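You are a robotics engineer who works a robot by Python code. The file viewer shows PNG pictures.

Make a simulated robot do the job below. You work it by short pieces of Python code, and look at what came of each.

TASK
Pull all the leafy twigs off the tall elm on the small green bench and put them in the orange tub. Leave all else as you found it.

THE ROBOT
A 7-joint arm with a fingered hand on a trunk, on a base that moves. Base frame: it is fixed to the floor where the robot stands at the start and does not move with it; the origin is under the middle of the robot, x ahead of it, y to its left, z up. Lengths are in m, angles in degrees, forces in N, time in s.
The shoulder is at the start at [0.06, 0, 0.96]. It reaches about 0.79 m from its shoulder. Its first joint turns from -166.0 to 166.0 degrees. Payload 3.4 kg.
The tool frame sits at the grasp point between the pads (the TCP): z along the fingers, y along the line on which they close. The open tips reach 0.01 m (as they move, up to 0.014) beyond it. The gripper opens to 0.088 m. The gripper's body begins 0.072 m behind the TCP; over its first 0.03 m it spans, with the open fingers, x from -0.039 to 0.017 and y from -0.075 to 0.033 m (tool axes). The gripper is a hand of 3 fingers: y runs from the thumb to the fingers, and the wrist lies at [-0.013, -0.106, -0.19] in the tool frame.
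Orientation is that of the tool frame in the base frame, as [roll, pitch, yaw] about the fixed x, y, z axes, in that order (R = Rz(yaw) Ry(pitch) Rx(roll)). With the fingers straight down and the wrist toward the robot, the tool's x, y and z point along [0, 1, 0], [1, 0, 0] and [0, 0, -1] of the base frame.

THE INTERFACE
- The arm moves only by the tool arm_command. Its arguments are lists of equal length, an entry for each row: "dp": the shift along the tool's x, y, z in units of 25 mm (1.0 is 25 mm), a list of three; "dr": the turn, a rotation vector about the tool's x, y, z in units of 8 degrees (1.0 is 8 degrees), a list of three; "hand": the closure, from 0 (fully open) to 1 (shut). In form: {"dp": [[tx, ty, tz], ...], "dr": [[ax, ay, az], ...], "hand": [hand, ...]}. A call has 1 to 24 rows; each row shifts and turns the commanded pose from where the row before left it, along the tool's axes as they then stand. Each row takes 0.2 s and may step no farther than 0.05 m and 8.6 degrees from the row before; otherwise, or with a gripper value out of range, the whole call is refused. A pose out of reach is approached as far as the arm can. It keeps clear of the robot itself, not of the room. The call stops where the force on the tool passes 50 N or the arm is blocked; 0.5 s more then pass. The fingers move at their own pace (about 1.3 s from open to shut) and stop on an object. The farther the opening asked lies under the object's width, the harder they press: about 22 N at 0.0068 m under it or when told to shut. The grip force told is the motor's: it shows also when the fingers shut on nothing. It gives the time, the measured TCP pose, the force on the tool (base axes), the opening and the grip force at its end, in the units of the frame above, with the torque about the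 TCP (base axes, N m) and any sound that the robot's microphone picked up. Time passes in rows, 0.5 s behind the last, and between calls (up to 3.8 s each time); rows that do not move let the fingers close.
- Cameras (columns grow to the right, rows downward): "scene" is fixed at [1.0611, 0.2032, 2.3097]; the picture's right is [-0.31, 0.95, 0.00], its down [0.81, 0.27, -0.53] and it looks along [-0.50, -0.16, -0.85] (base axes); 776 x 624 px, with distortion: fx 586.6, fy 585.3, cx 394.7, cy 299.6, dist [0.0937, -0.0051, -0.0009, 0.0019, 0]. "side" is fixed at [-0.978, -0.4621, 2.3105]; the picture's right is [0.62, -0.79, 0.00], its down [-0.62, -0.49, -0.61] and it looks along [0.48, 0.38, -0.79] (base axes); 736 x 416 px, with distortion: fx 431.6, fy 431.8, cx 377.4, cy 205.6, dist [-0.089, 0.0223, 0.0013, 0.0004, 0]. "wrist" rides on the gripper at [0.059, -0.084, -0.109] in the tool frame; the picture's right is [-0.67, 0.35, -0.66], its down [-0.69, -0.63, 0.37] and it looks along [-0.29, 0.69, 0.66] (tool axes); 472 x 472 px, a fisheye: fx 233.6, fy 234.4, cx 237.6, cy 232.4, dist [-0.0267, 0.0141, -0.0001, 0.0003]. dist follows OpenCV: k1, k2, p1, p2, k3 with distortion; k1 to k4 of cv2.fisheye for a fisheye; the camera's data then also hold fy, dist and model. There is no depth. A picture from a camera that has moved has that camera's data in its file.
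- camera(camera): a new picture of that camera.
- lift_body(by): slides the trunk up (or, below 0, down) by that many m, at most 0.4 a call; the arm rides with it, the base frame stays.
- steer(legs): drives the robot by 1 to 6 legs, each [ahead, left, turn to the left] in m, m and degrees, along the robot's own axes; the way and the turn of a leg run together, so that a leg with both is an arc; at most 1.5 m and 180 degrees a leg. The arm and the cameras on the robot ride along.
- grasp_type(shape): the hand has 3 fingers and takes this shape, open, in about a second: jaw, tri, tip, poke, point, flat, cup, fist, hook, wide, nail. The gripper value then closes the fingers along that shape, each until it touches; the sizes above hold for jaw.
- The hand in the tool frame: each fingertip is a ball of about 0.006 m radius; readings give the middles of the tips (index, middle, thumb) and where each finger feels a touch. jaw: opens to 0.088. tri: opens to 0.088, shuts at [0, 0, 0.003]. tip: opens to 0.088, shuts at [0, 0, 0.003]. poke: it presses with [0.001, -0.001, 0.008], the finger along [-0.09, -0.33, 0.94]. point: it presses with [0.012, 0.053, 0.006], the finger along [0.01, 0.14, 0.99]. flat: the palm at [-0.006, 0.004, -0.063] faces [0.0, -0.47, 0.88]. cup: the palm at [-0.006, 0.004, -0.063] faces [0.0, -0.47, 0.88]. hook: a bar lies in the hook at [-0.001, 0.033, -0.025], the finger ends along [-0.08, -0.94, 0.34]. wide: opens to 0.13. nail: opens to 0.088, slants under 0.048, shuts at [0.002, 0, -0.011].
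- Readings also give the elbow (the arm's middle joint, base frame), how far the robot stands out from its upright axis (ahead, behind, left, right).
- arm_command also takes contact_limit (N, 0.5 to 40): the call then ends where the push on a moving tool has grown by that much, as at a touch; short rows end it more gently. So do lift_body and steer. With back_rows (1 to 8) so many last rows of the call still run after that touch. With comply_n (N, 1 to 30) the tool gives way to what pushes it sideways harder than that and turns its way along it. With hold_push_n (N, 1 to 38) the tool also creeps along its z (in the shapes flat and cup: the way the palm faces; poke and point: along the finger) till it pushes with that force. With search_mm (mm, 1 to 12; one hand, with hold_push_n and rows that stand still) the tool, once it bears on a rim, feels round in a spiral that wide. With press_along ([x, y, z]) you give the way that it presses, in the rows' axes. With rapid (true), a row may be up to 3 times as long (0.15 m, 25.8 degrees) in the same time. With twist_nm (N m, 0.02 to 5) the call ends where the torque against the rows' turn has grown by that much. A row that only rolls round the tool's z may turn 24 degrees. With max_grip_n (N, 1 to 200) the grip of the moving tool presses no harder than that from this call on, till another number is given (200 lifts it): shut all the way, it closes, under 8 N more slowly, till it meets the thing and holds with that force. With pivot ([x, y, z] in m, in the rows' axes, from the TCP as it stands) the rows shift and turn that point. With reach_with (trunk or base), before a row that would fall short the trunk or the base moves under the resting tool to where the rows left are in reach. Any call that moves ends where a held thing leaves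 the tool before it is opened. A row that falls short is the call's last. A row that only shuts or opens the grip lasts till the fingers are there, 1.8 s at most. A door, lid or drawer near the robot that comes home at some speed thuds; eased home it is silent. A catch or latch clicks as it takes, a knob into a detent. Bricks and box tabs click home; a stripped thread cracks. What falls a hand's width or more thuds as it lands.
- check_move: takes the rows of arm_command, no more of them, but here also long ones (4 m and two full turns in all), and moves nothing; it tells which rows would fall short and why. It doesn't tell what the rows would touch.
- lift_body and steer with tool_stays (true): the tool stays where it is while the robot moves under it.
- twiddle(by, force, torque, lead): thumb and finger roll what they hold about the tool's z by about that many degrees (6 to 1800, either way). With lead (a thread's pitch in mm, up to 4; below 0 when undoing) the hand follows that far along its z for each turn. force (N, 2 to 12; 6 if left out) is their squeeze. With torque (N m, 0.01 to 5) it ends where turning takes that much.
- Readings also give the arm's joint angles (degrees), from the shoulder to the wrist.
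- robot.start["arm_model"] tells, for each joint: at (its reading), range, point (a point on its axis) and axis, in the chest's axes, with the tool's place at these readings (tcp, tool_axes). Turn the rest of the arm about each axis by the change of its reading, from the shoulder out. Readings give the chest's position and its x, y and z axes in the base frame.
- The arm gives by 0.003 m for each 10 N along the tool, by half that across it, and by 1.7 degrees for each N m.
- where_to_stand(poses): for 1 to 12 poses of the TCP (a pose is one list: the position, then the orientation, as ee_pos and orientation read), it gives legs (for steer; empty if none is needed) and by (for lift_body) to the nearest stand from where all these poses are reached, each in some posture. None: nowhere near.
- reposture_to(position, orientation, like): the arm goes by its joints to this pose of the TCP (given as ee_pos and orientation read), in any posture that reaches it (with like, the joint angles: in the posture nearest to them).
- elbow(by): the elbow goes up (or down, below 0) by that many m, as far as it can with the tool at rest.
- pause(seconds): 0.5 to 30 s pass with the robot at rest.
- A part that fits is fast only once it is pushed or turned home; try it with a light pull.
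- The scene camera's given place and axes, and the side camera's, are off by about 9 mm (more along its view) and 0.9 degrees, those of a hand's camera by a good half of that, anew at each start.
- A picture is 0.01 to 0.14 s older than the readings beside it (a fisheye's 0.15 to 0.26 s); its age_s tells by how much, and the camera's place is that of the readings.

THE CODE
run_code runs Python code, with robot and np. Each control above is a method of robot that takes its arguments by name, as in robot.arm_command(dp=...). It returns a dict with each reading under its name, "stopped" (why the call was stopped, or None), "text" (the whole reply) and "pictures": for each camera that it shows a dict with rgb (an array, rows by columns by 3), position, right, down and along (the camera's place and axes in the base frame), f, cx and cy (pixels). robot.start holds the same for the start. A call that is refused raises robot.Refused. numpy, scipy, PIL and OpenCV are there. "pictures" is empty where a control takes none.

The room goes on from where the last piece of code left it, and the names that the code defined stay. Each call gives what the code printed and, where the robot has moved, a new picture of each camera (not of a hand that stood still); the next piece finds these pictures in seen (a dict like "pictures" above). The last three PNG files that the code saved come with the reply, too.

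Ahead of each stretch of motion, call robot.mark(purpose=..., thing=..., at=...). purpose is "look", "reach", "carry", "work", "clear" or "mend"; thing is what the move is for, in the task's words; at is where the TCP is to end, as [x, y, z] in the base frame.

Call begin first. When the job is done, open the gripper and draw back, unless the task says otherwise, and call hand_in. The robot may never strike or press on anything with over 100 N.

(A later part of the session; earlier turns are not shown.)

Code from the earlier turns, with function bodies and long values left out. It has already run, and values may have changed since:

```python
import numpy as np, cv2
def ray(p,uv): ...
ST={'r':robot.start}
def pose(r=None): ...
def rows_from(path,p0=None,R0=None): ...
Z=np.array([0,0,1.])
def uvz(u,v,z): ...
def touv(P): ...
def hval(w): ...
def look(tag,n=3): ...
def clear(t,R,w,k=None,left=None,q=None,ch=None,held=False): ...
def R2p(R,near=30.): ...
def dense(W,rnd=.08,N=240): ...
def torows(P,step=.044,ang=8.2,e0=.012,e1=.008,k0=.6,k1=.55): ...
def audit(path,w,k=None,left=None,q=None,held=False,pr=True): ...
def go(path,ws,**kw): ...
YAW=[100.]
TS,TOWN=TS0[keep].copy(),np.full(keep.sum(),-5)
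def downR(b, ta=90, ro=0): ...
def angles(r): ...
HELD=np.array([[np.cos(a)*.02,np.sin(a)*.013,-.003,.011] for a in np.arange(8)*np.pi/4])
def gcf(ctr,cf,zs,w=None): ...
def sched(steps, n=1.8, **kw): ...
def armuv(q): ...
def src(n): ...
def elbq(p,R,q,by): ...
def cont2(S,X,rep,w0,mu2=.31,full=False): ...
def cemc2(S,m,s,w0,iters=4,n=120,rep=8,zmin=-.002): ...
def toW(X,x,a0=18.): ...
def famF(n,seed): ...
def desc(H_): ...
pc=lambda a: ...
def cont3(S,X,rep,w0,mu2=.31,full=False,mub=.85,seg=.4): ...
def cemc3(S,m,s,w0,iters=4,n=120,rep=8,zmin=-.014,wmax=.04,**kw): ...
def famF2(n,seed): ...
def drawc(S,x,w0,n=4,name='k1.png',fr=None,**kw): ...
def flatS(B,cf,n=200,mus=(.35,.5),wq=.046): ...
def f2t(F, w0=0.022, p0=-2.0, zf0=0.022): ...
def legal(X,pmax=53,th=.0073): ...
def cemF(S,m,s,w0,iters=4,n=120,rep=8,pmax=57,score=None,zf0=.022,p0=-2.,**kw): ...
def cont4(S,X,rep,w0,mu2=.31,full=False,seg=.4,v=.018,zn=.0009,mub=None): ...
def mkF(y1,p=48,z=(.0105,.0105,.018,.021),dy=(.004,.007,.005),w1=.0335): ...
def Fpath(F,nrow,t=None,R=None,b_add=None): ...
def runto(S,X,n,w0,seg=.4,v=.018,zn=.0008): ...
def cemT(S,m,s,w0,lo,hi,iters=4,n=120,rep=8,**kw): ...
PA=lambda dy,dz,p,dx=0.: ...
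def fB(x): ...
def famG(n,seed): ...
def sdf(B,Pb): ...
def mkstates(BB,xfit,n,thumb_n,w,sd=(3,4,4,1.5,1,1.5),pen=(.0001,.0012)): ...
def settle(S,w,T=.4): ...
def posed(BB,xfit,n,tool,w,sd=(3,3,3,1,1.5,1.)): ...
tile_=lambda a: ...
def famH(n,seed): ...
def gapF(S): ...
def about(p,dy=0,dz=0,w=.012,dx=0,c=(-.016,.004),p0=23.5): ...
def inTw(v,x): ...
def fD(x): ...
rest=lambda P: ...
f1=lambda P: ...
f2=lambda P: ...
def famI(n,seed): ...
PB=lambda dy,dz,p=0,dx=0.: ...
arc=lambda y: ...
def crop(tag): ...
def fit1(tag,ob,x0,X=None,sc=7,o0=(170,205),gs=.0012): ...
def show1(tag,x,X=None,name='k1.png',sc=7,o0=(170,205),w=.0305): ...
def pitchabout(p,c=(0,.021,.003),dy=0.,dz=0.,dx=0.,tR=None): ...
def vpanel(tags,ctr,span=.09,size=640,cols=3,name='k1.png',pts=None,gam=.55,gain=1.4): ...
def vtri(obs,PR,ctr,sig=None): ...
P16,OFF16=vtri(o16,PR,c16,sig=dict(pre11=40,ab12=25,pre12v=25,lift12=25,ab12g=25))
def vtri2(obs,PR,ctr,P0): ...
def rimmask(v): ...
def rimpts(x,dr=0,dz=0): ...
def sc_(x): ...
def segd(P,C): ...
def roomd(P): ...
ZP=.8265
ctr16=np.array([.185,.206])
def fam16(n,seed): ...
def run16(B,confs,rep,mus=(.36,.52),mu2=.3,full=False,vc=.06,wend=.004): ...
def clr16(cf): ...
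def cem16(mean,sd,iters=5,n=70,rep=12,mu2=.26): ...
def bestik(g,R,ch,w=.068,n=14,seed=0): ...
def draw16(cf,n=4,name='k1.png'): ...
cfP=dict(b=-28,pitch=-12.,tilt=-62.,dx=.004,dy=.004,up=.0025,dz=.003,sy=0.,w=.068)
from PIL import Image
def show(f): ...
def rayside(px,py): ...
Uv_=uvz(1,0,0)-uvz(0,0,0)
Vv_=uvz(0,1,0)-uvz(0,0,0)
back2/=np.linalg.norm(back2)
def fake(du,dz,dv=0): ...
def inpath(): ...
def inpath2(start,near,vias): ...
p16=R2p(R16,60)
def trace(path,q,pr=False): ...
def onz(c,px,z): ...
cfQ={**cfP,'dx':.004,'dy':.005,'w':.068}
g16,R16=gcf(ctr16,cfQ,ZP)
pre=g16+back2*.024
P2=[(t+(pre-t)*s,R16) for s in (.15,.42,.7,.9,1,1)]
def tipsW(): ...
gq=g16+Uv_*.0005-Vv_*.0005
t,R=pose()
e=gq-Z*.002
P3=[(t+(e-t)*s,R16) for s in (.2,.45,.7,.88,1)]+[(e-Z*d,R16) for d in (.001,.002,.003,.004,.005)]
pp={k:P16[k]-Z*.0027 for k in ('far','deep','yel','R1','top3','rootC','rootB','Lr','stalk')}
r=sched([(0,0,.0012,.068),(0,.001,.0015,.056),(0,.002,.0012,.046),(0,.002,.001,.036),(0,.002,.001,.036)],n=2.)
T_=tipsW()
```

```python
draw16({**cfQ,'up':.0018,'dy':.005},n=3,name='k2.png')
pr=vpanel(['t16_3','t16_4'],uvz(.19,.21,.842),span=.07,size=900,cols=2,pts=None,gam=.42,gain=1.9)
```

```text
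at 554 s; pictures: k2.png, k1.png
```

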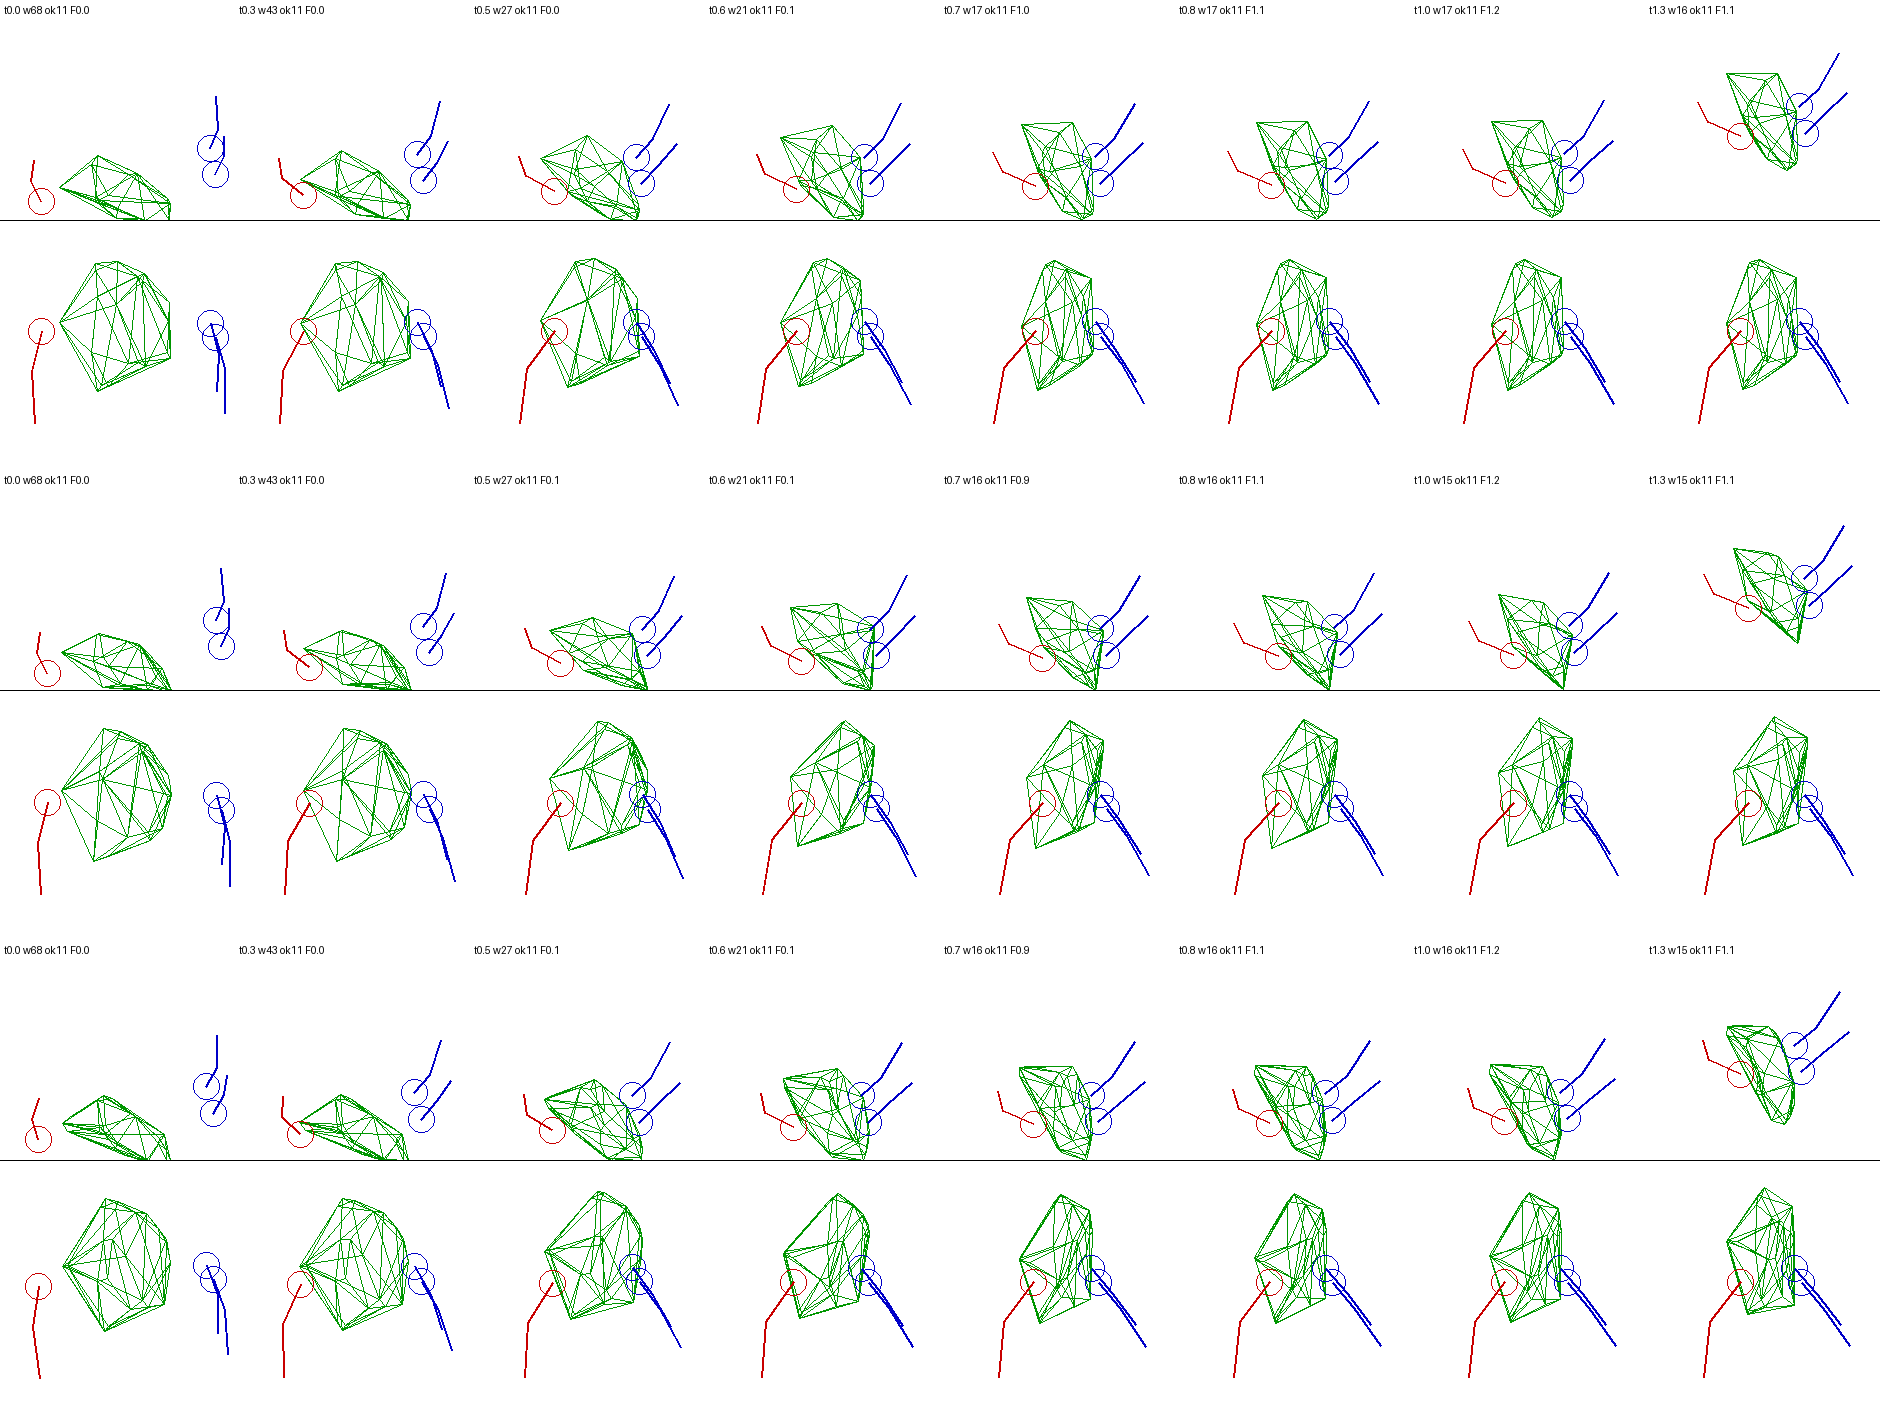

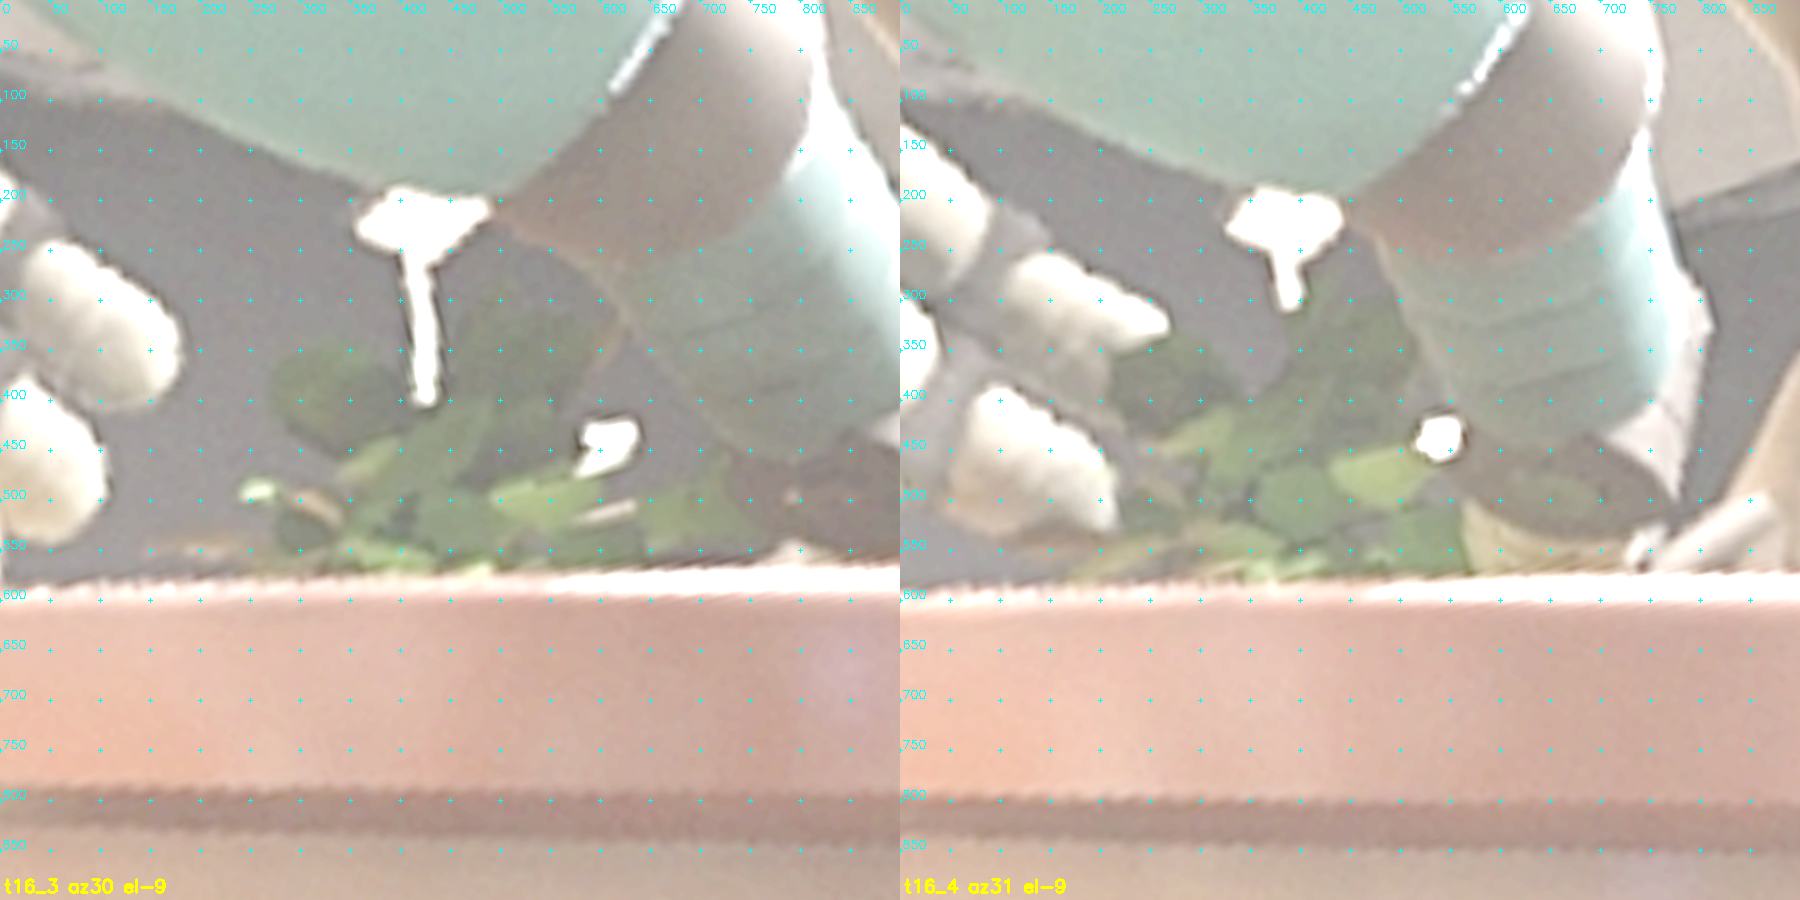

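```python
r=sched([(0,0,-.0015,.0353),(0,0,-.0028,.031),(0,0,-.003,.025),(0,0,-.003,.025)],n=2.)
look('t16_5'); T_=tipsW(); print((touv(T_)*1000).round(1),r['wrist_force'])
pr=vpanel(['t16_4','t16_5'],uvz(.19,.21,.842),span=.07,size=900,cols=2,pts=None,gam=.42,gain=1.9)
```

```text
w 0.0235 grip 1.1 F None z 0.8380
   index None
   middle None
   thumb None
[[0.0055, 0.017, 0.0039], [-0.0093, 0.0191, 0.0035], [0.0005, -0.0171, 0.0017]] 555.7 None tips [835.  848.4 833.2]
[[166.3 221.2 835. ]
 [163.9 215.  848.4]
 [196.7 204.8 833.2]] [1.3, 0.0, -0.2]
at 556 s; pictures: scene, wrist, side, k1.png
```

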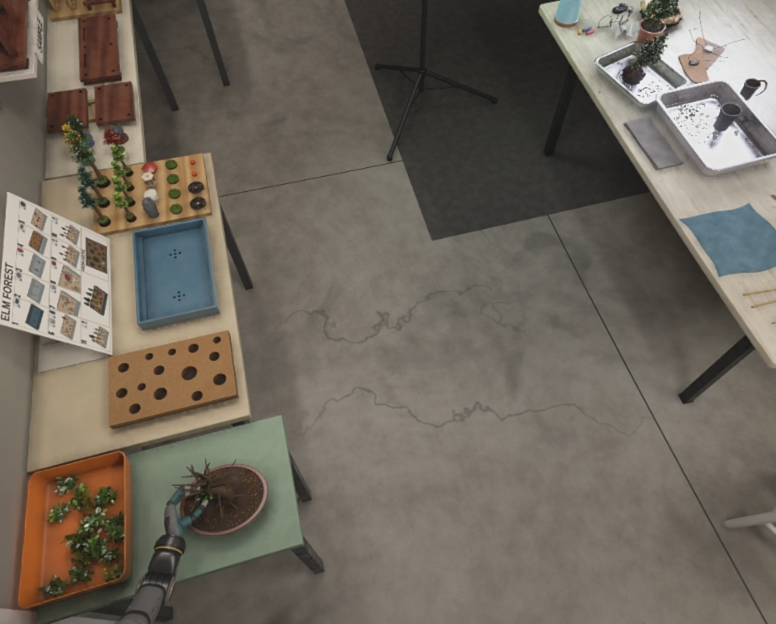

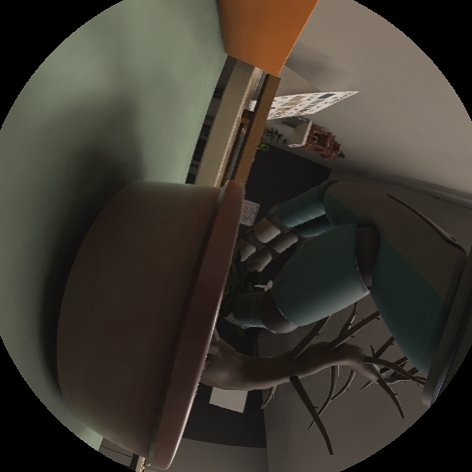

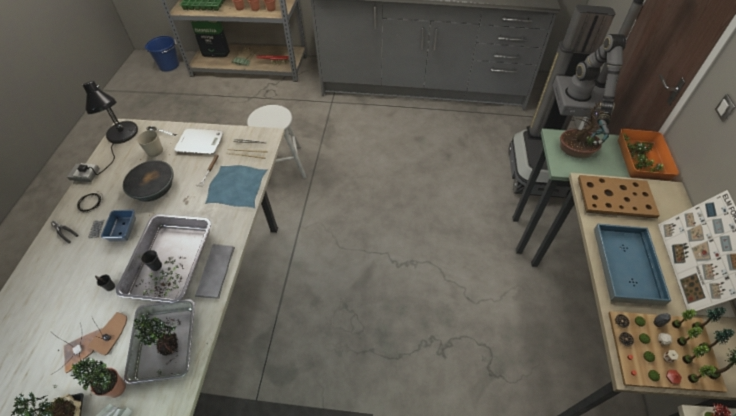

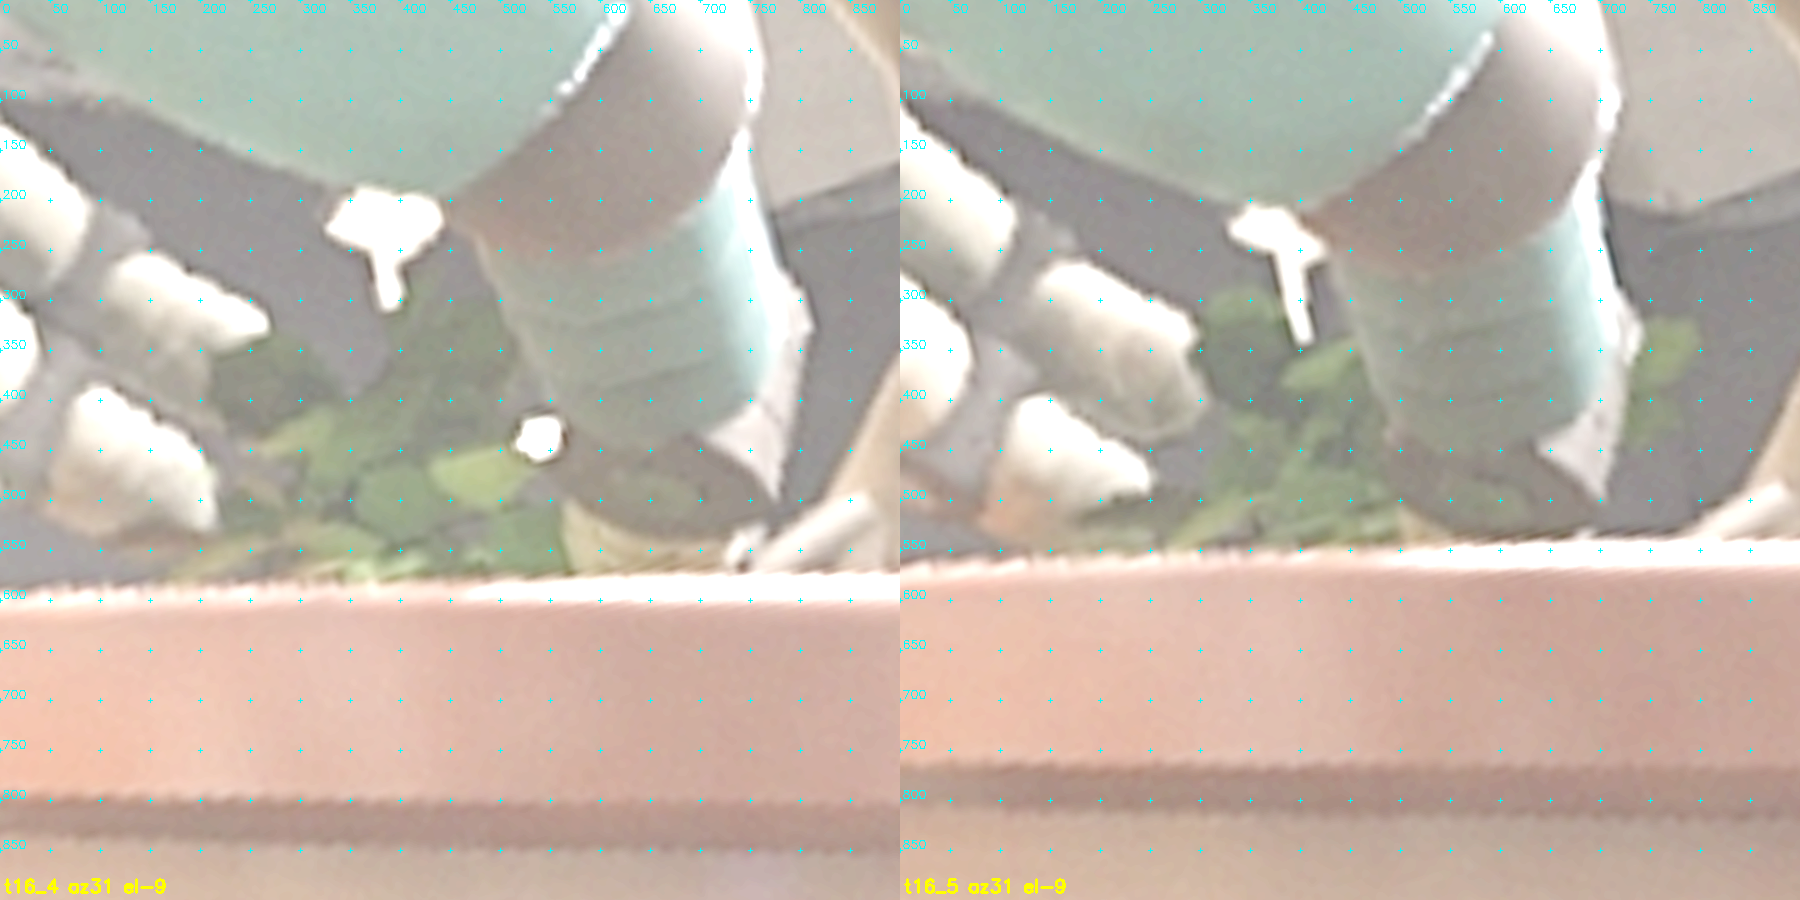

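```python
def fixedcrop(cam,box,sc,n=6,gam=.6):
    A=np.mean([robot.camera(camera=cam)['pictures'][cam]['rgb'].astype(float) for _ in range(n)],0)
    im=Image.fromarray(np.clip(255*(A/255)**gam*1.15,0,255).astype(np.uint8)).crop(box); return im.resize((im.width*sc,im.height*sc),Image.BICUBIC)
a=fixedcrop('scene',(160,465,240,545),11); b=fixedcrop('side',(568,115,612,159),20)
im=Image.new('RGB',(1760,880)); im.paste(a,(0,0)); im.paste(b,(880,0)); im.save('k2.png')
look('t16_5b',8)
pr=vpanel(['t16_5b'],uvz(.19,.205,.842),span=.08,size=1000,cols=1,pts=dict(I=T_[0],M=T_[1],T=T_[2]),gam=.4,gain=1.9)
```

```text
at 556 s; pictures: k2.png, k1.png
```

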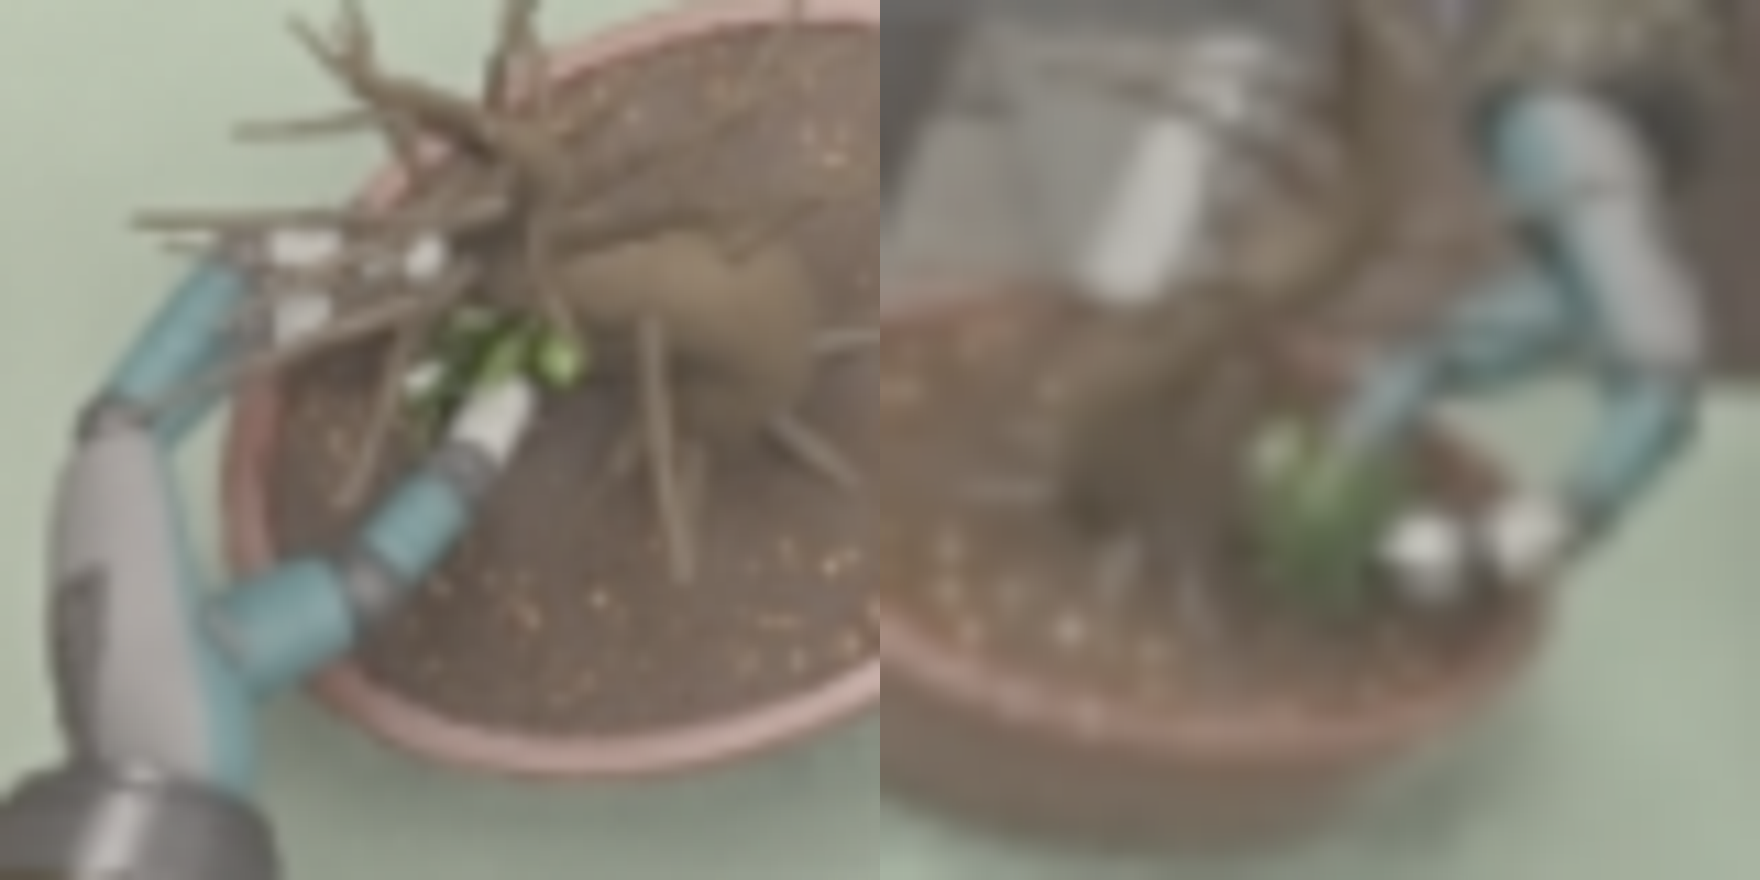

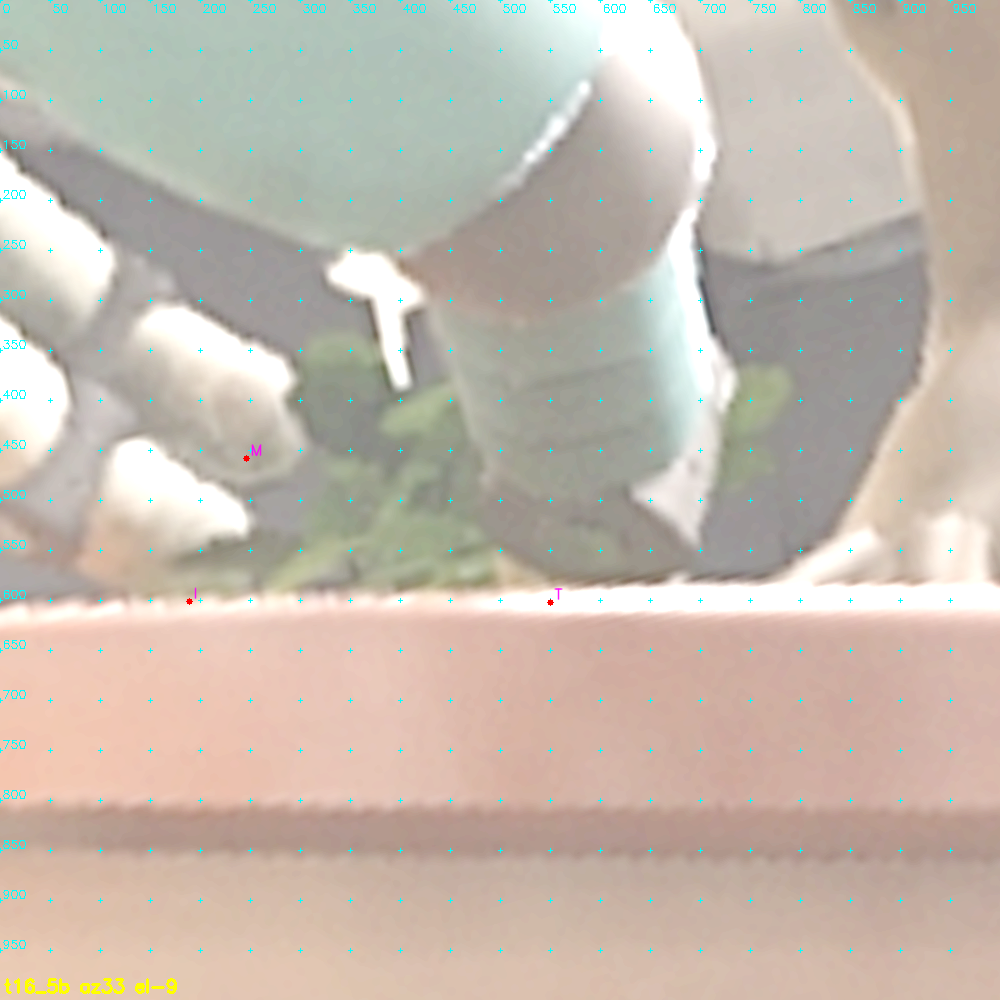

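```python
r=sched([(-.0005,0,.001,.020),(-.001,0,.0025,.016),(-.001,0,.004,.012),(-.001,0,.004,.010),(-.001,0,.004,.010)],n=2.)
look('t16_6',5); T_=tipsW(); print((touv(T_)*1000).round(1),r['wrist_force'])
pr=vpanel(['t16_5b','t16_6'],uvz(.19,.205,.842),span=.08,size=900,cols=2,pts=dict(I=T_[0],M=T_[1],T=T_[2]),gam=.42,gain=1.8)
```

```text
w 0.0143 grip 2.7 F [0.09, 0.25, -0.29] z 0.8412
   index {'p': [3.3, 5.1, 2.9], 'lat': -15, 'down': -5}
   middle None
   thumb {'p': [-2.1, -6.4, 2.1], 'lat': -23, 'down': 5}
[[0.0047, 0.0103, 0.0034], [-0.0087, 0.0128, 0.0016], [-0.0004, -0.0103, 0.0017]] 557.2 None tips [837.7 850.6 838.6]
[[173.  215.6 837.7]
 [171.  211.3 850.6]
 [191.4 204.9 838.6]] [-0.2, -0.2, -0.3]
at 557 s; pictures: scene, wrist, side, k1.png
```

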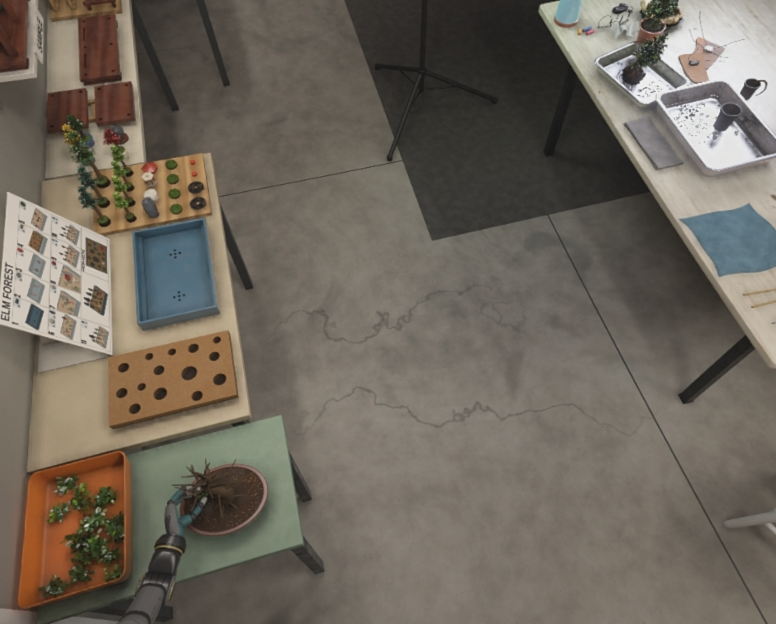

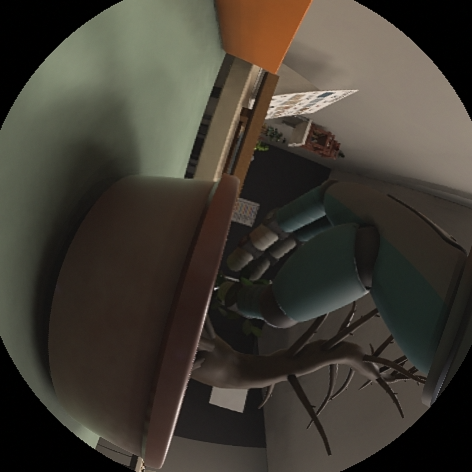

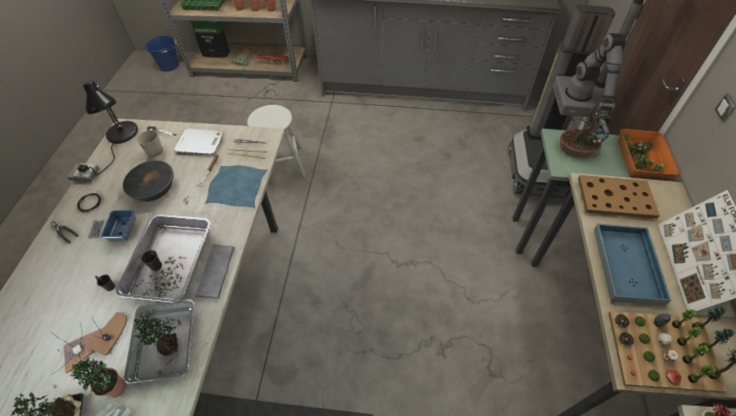

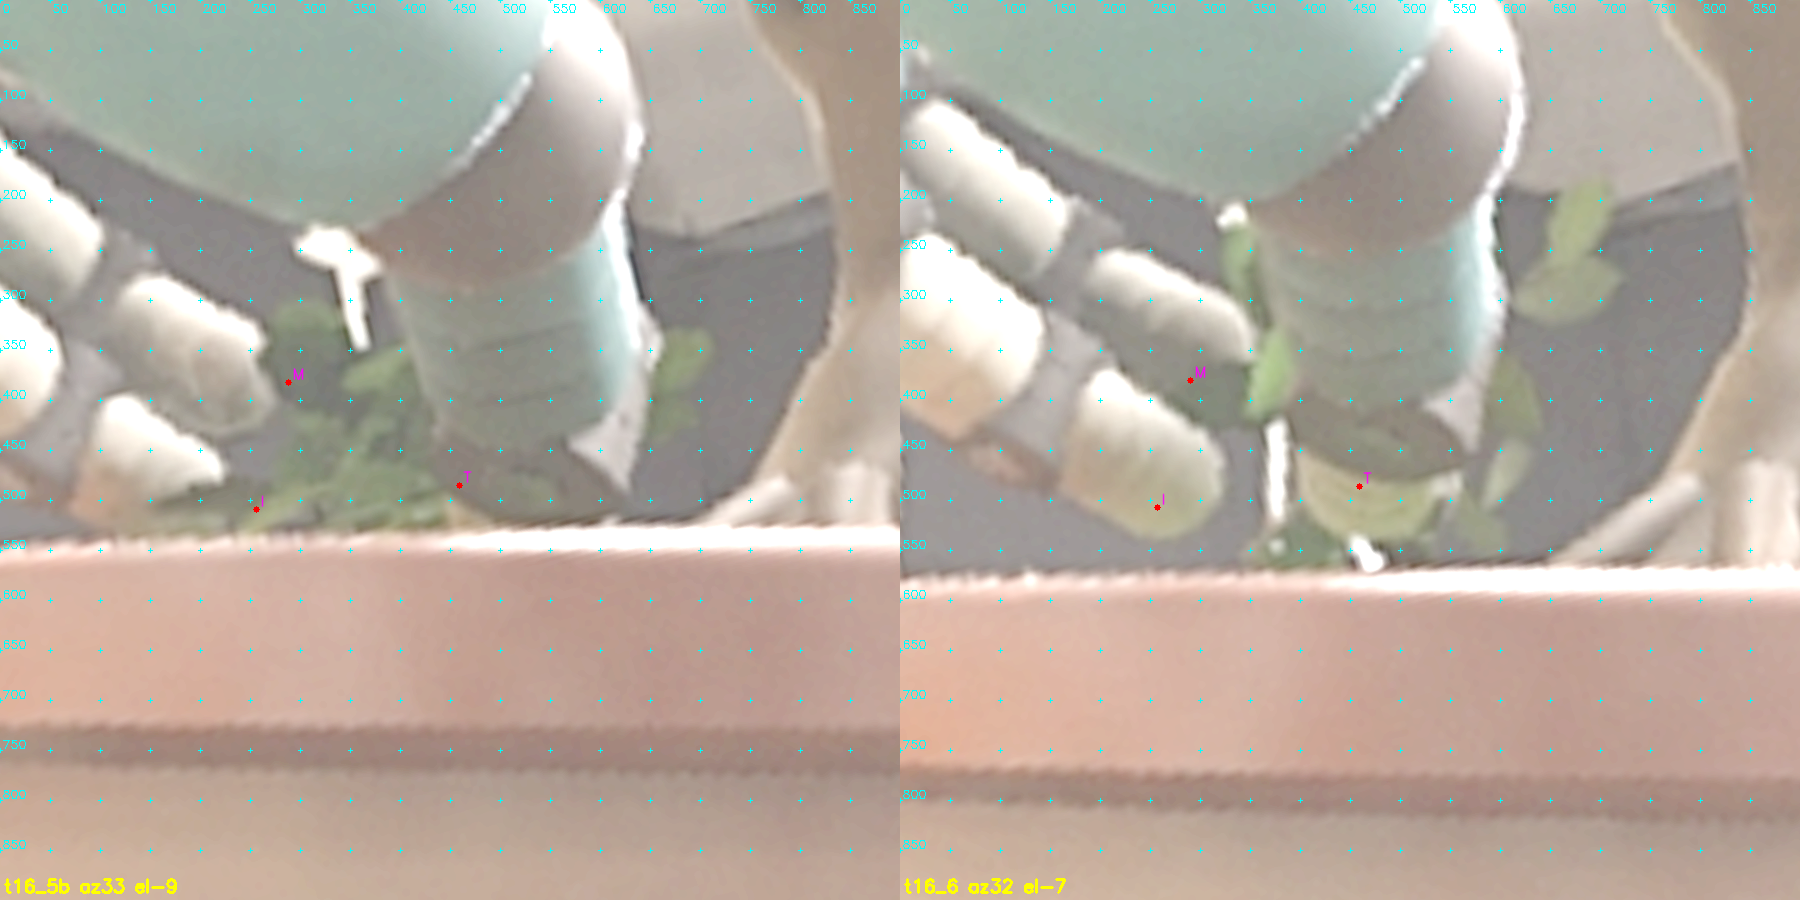

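```python
robot.mark(purpose='carry',thing='leafy twig',at=uvz(.2,.47,.83).tolist())
t,R=pose(); d=Vv_*.016+Uv_*.002+Z*.011
P4=[(t+Z*.002,R),(t+Z*.005+Vv_*.003,R),(t+d*.65+Z*.001,R),(t+d,R),(t+d,R),(t+d,R)]
r=go(P4,.007,max_grip_n=2.); angles(r); print(r['fingertips'])
look('t16_7',5); T_=tipsW(); print((touv(T_)*1000).round(1),r['wrist_force'])
pr=vpanel(['t16_7'],pose()[0]+Z*.003,span=.09,size=900,cols=1,pts=dict(I=T_[0],M=T_[1],T=T_[2]),gam=.42,gain=1.8)
```

```text
go: t 558.7 None err mm [-0.6 -0.2  0.1] deg 0.0 w 0.0132 grip 1.9 q [ -15.   15.   -4.  134. -140.   49.   98.] [] {'touch': [[0.0037, 0.0048, 0.0026], None, [-0.0019, -0.0058, 0.0019]]}
w 0.0132 grip 1.9 F [-0.08, 0.0, 0.01] z 0.8523
   index {'p': [3.7, 4.8, 2.6], 'lat': -10, 'down': -8}
   middle None
   thumb {'p': [-1.9, -5.8, 1.9], 'lat': -16, 'down': -7}
[[0.0047, 0.0103, 0.0034], [-0.0087, 0.0128, 0.0016], [0.0, -0.0121, 0.0027]]
[[174.5 231.4 848.8]
 [172.4 227.1 861.7]
 [194.  219.4 848.6]] [-0.3, -0.7, -0.8]
at 559 s; pictures: scene, wrist, side, k1.png
```

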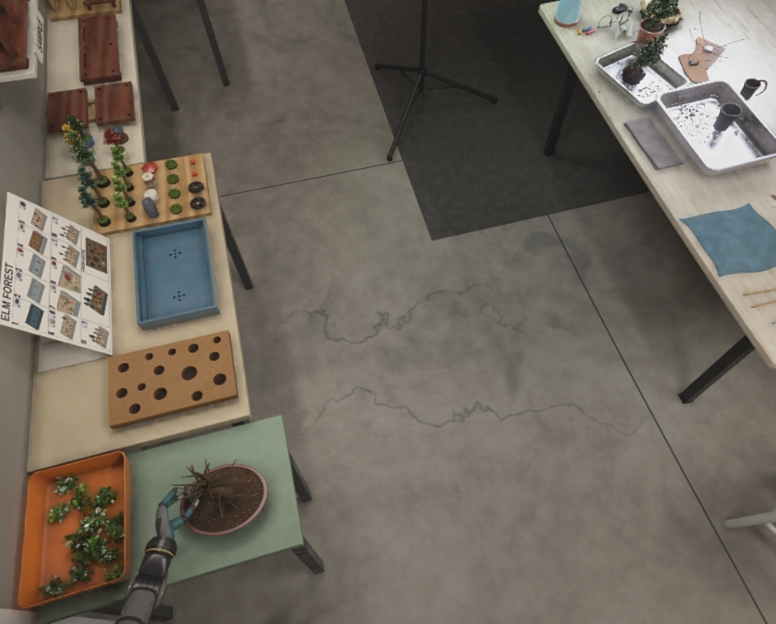

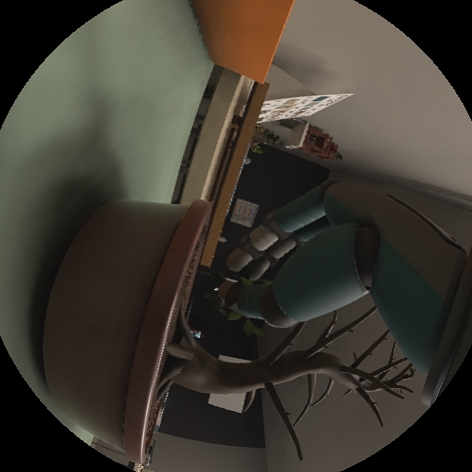

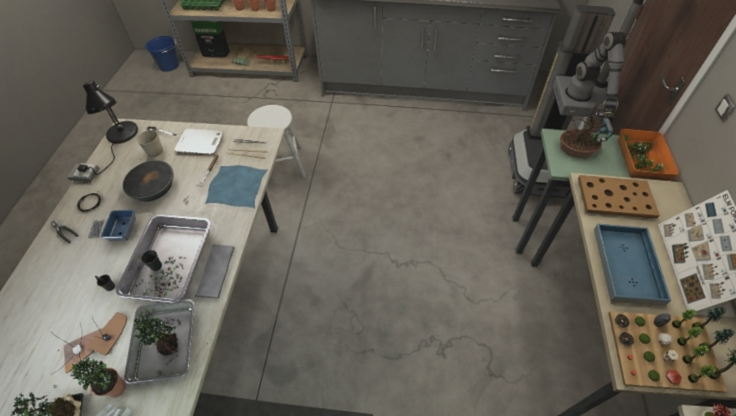

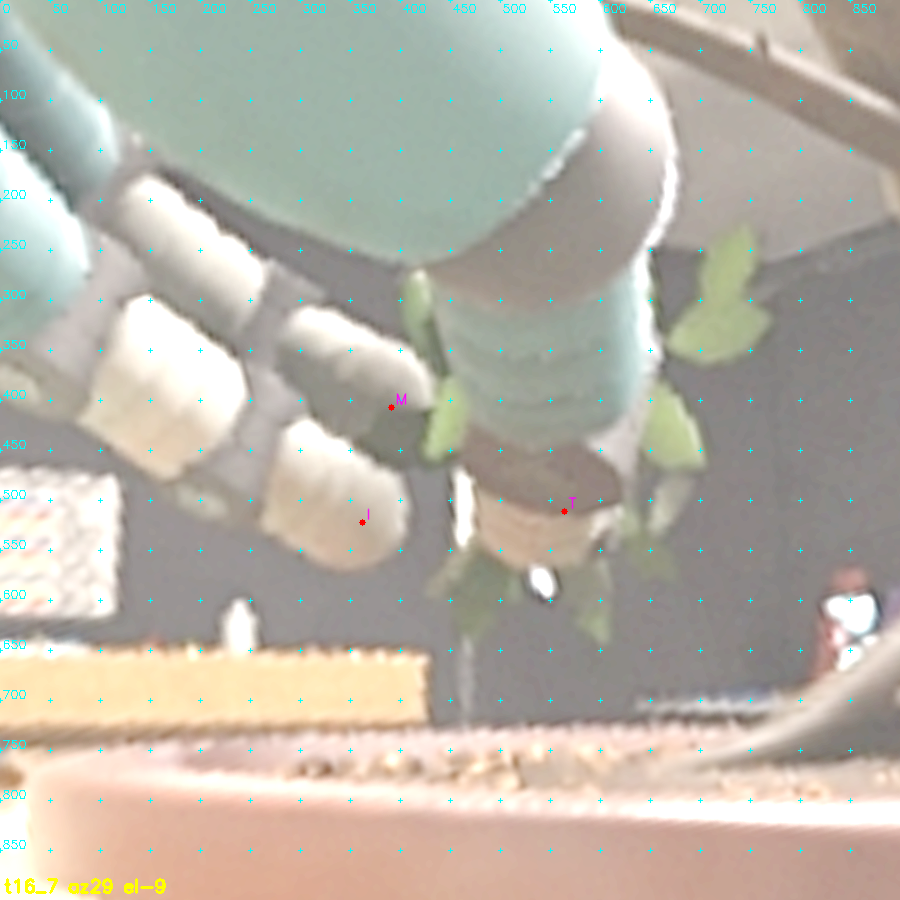

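```python
print(HELD.round(3))
t,R=pose(); pc=R2p(R,p16[0]); pe=R2p(downR(18,62),15)
W=[np.r_[t,pc],np.r_[uvz(.19,.295,.868),pc],np.r_[uvz(.18,.365,.912),.5*pc+.5*pe],np.r_[uvz(.175,.48,.905),pe],np.r_[uvz(.175,.497,.826),pe]]
P5=torows(dense(W,rnd=.025),step=.024,e0=.004,e1=.006,ang=5.5); o=audit(P5,.013,16,[],held=True); print(armuv(o[3])[[3,5]])
for (p,R_),c_ in zip(P5,o[0]):
    tw=p+R_@np.array([-.004,-.003,.012]); dw=(np.linalg.norm(TS[:,:3]-tw,axis=1)-TS[:,3]).min()-.027
    print(touv(p).round(3),c_[[0,2]].round(3),'twig wood %.3f room %.3f'%(dw,roomd(tw[None])[0]-.022))
print('open at end',np.round(clear(P5[-1][0],P5[-1][1],.045,16,[]),3))
dp,dr=rows_from(P5[1::2]+[P5[-1]]); print(robot.check_move(dp=dp,dr=dr,hand=[hval(.007)]*len(dp))['text'])
```

```text
[[ 0.02   0.    -0.003  0.011]
 [ 0.014  0.009 -0.003  0.011]
 [ 0.     0.013 -0.003  0.011]
 [-0.014  0.009 -0.003  0.011]
 [-0.02   0.    -0.003  0.011]
 [-0.014 -0.009 -0.003  0.011]
 [-0.    -0.013 -0.003  0.011]
 [ 0.014 -0.009 -0.003  0.011]]
rows 24 clear wood/leaf/room [0.019 0.1   0.   ] at [0 0 0] ikerr 0.0002 jump 11 margin 13 [-20.  48.  12.  56. -16.  71.  50.]
[[0.454 0.336 1.082]
 [0.183 0.486 1.043]]
[0.185 0.232 0.854] [0.019 0.   ] twig wood 0.026 room 0.002
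[0.186 0.242 0.856] [0.022 0.   ] twig wood 0.026 room 0.004
[0.187 0.258 0.86 ] [0.024 0.005] twig wood 0.026 room 0.008
[0.188 0.281 0.866] [0.029 0.017] twig wood 0.027 room 0.013
[0.188 0.3   0.874] [0.037 0.019] twig wood 0.032 room 0.023
[0.187 0.313 0.88 ] [0.045 0.035] twig wood 0.038 room 0.034
[0.186 0.323 0.886] [0.052 0.047] twig wood 0.044 room 0.043
[0.185 0.332 0.891] [0.058 0.044] twig wood 0.051 room 0.051
[0.184 0.341 0.896] [0.065 0.045] twig wood 0.058 room 0.051
[0.183 0.35  0.9  ] [0.073 0.046] twig wood 0.066 room 0.047
[0.182 0.36  0.903] [0.082 0.049] twig wood 0.076 room 0.043
[0.181 0.37  0.906] [0.092 0.053] twig wood 0.087 room 0.040
[0.18  0.381 0.908] [0.1   0.056] twig wood 0.098 room 0.039
[0.179 0.393 0.909] [0.1  0.06] twig wood 0.111 room 0.039
[0.178 0.406 0.909] [0.1   0.061] twig wood 0.124 room 0.039
[0.178 0.42  0.909] [0.1   0.062] twig wood 0.138 room 0.041
[0.177 0.433 0.908] [0.1   0.064] twig wood 0.153 room 0.046
[0.176 0.447 0.906] [0.1   0.053] twig wood 0.168 room 0.053
[0.176 0.462 0.9  ] [0.1   0.042] twig wood 0.184 room 0.060
[0.175 0.478 0.886] [0.1  0.03] twig wood 0.202 room 0.067
[0.175 0.488 0.865] [0.1   0.021] twig wood 0.217 room 0.071
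[0.175 0.493 0.845] [0.1   0.017] twig wood 0.226 room 0.052
[0.175 0.495 0.833] [0.1   0.014] twig wood 0.233 room 0.040
[0.175 0.497 0.826] [0.1   0.013] twig wood 0.237 room 0.033
open at end [0.1   0.1   0.013]
every row is in reach
fingertips at the last pose, as now bent (base frame): [[1.036, -0.605, 0.818], [1.03, -0.592, 0.817], [1.053, -0.595, 0.829]]
at 559 s; pictures: scene, wrist, side
```

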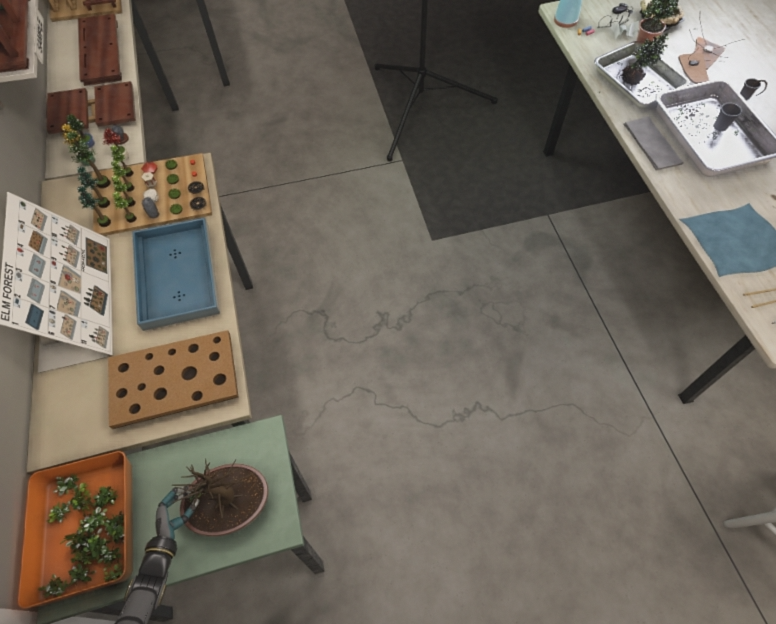

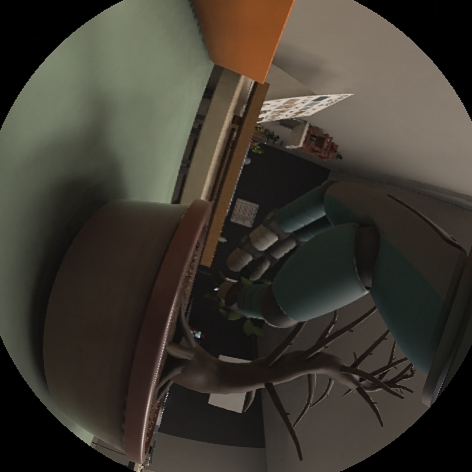

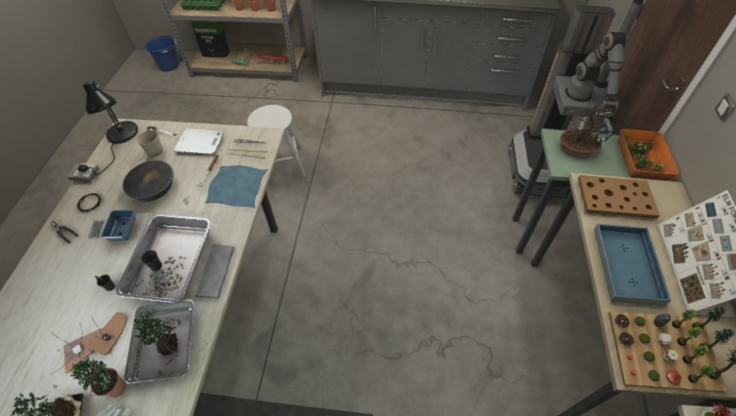

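```python
pe=R2p(downR(10,62),23)
W=[np.r_[t,pc],np.r_[uvz(.19,.29,.872),pc],np.r_[uvz(.18,.365,.908),.5*pc+.5*pe],np.r_[uvz(.175,.475,.90),pe],np.r_[uvz(.175,.497,.83),pe]]
P5=torows(dense(W,rnd=.025),step=.024,e0=.004,e1=.006,ang=5.5); o=audit(P5,.013,16,[],held=True); print(o[0][:,2].round(3))
robot.mark(purpose='carry',thing='leafy twig',at=P5[-1][0].tolist())
r=go(P5,.007,max_grip_n=2.); angles(r); YAW[0]=23; print(touv(pose()[0]))
```

```text
rows 23 clear wood/leaf/room [0.019 0.1   0.   ] at [0 0 0] ikerr 0.0001 jump 12 margin 13 [-19.  48.  13.  55. -16.  71.  42.]
[0.    0.001 0.007 0.02  0.023 0.039 0.048 0.045 0.044 0.045 0.047 0.05  0.053 0.056 0.057 0.058 0.06  0.05  0.038 0.026 0.02  0.016 0.014]
go: t 563.7 stopped in row 23: the held thing left the tool; the commanded pose is now the measured one err mm [-0.2  3.1  7.4] deg 0.2 w 0.0109 grip 2.1 q [-19.  47.  14.  55. -16.  72.  41.] [] {'stopped in row 23': 'the held thing left the tool; the commanded pose is now the measured one'}
w 0.0109 grip 2.1 F None z 0.8374
   index None
   middle None
   thumb None
[0.1765 0.4943 0.8374]
at 564 s; pictures: scene, wrist, side
```

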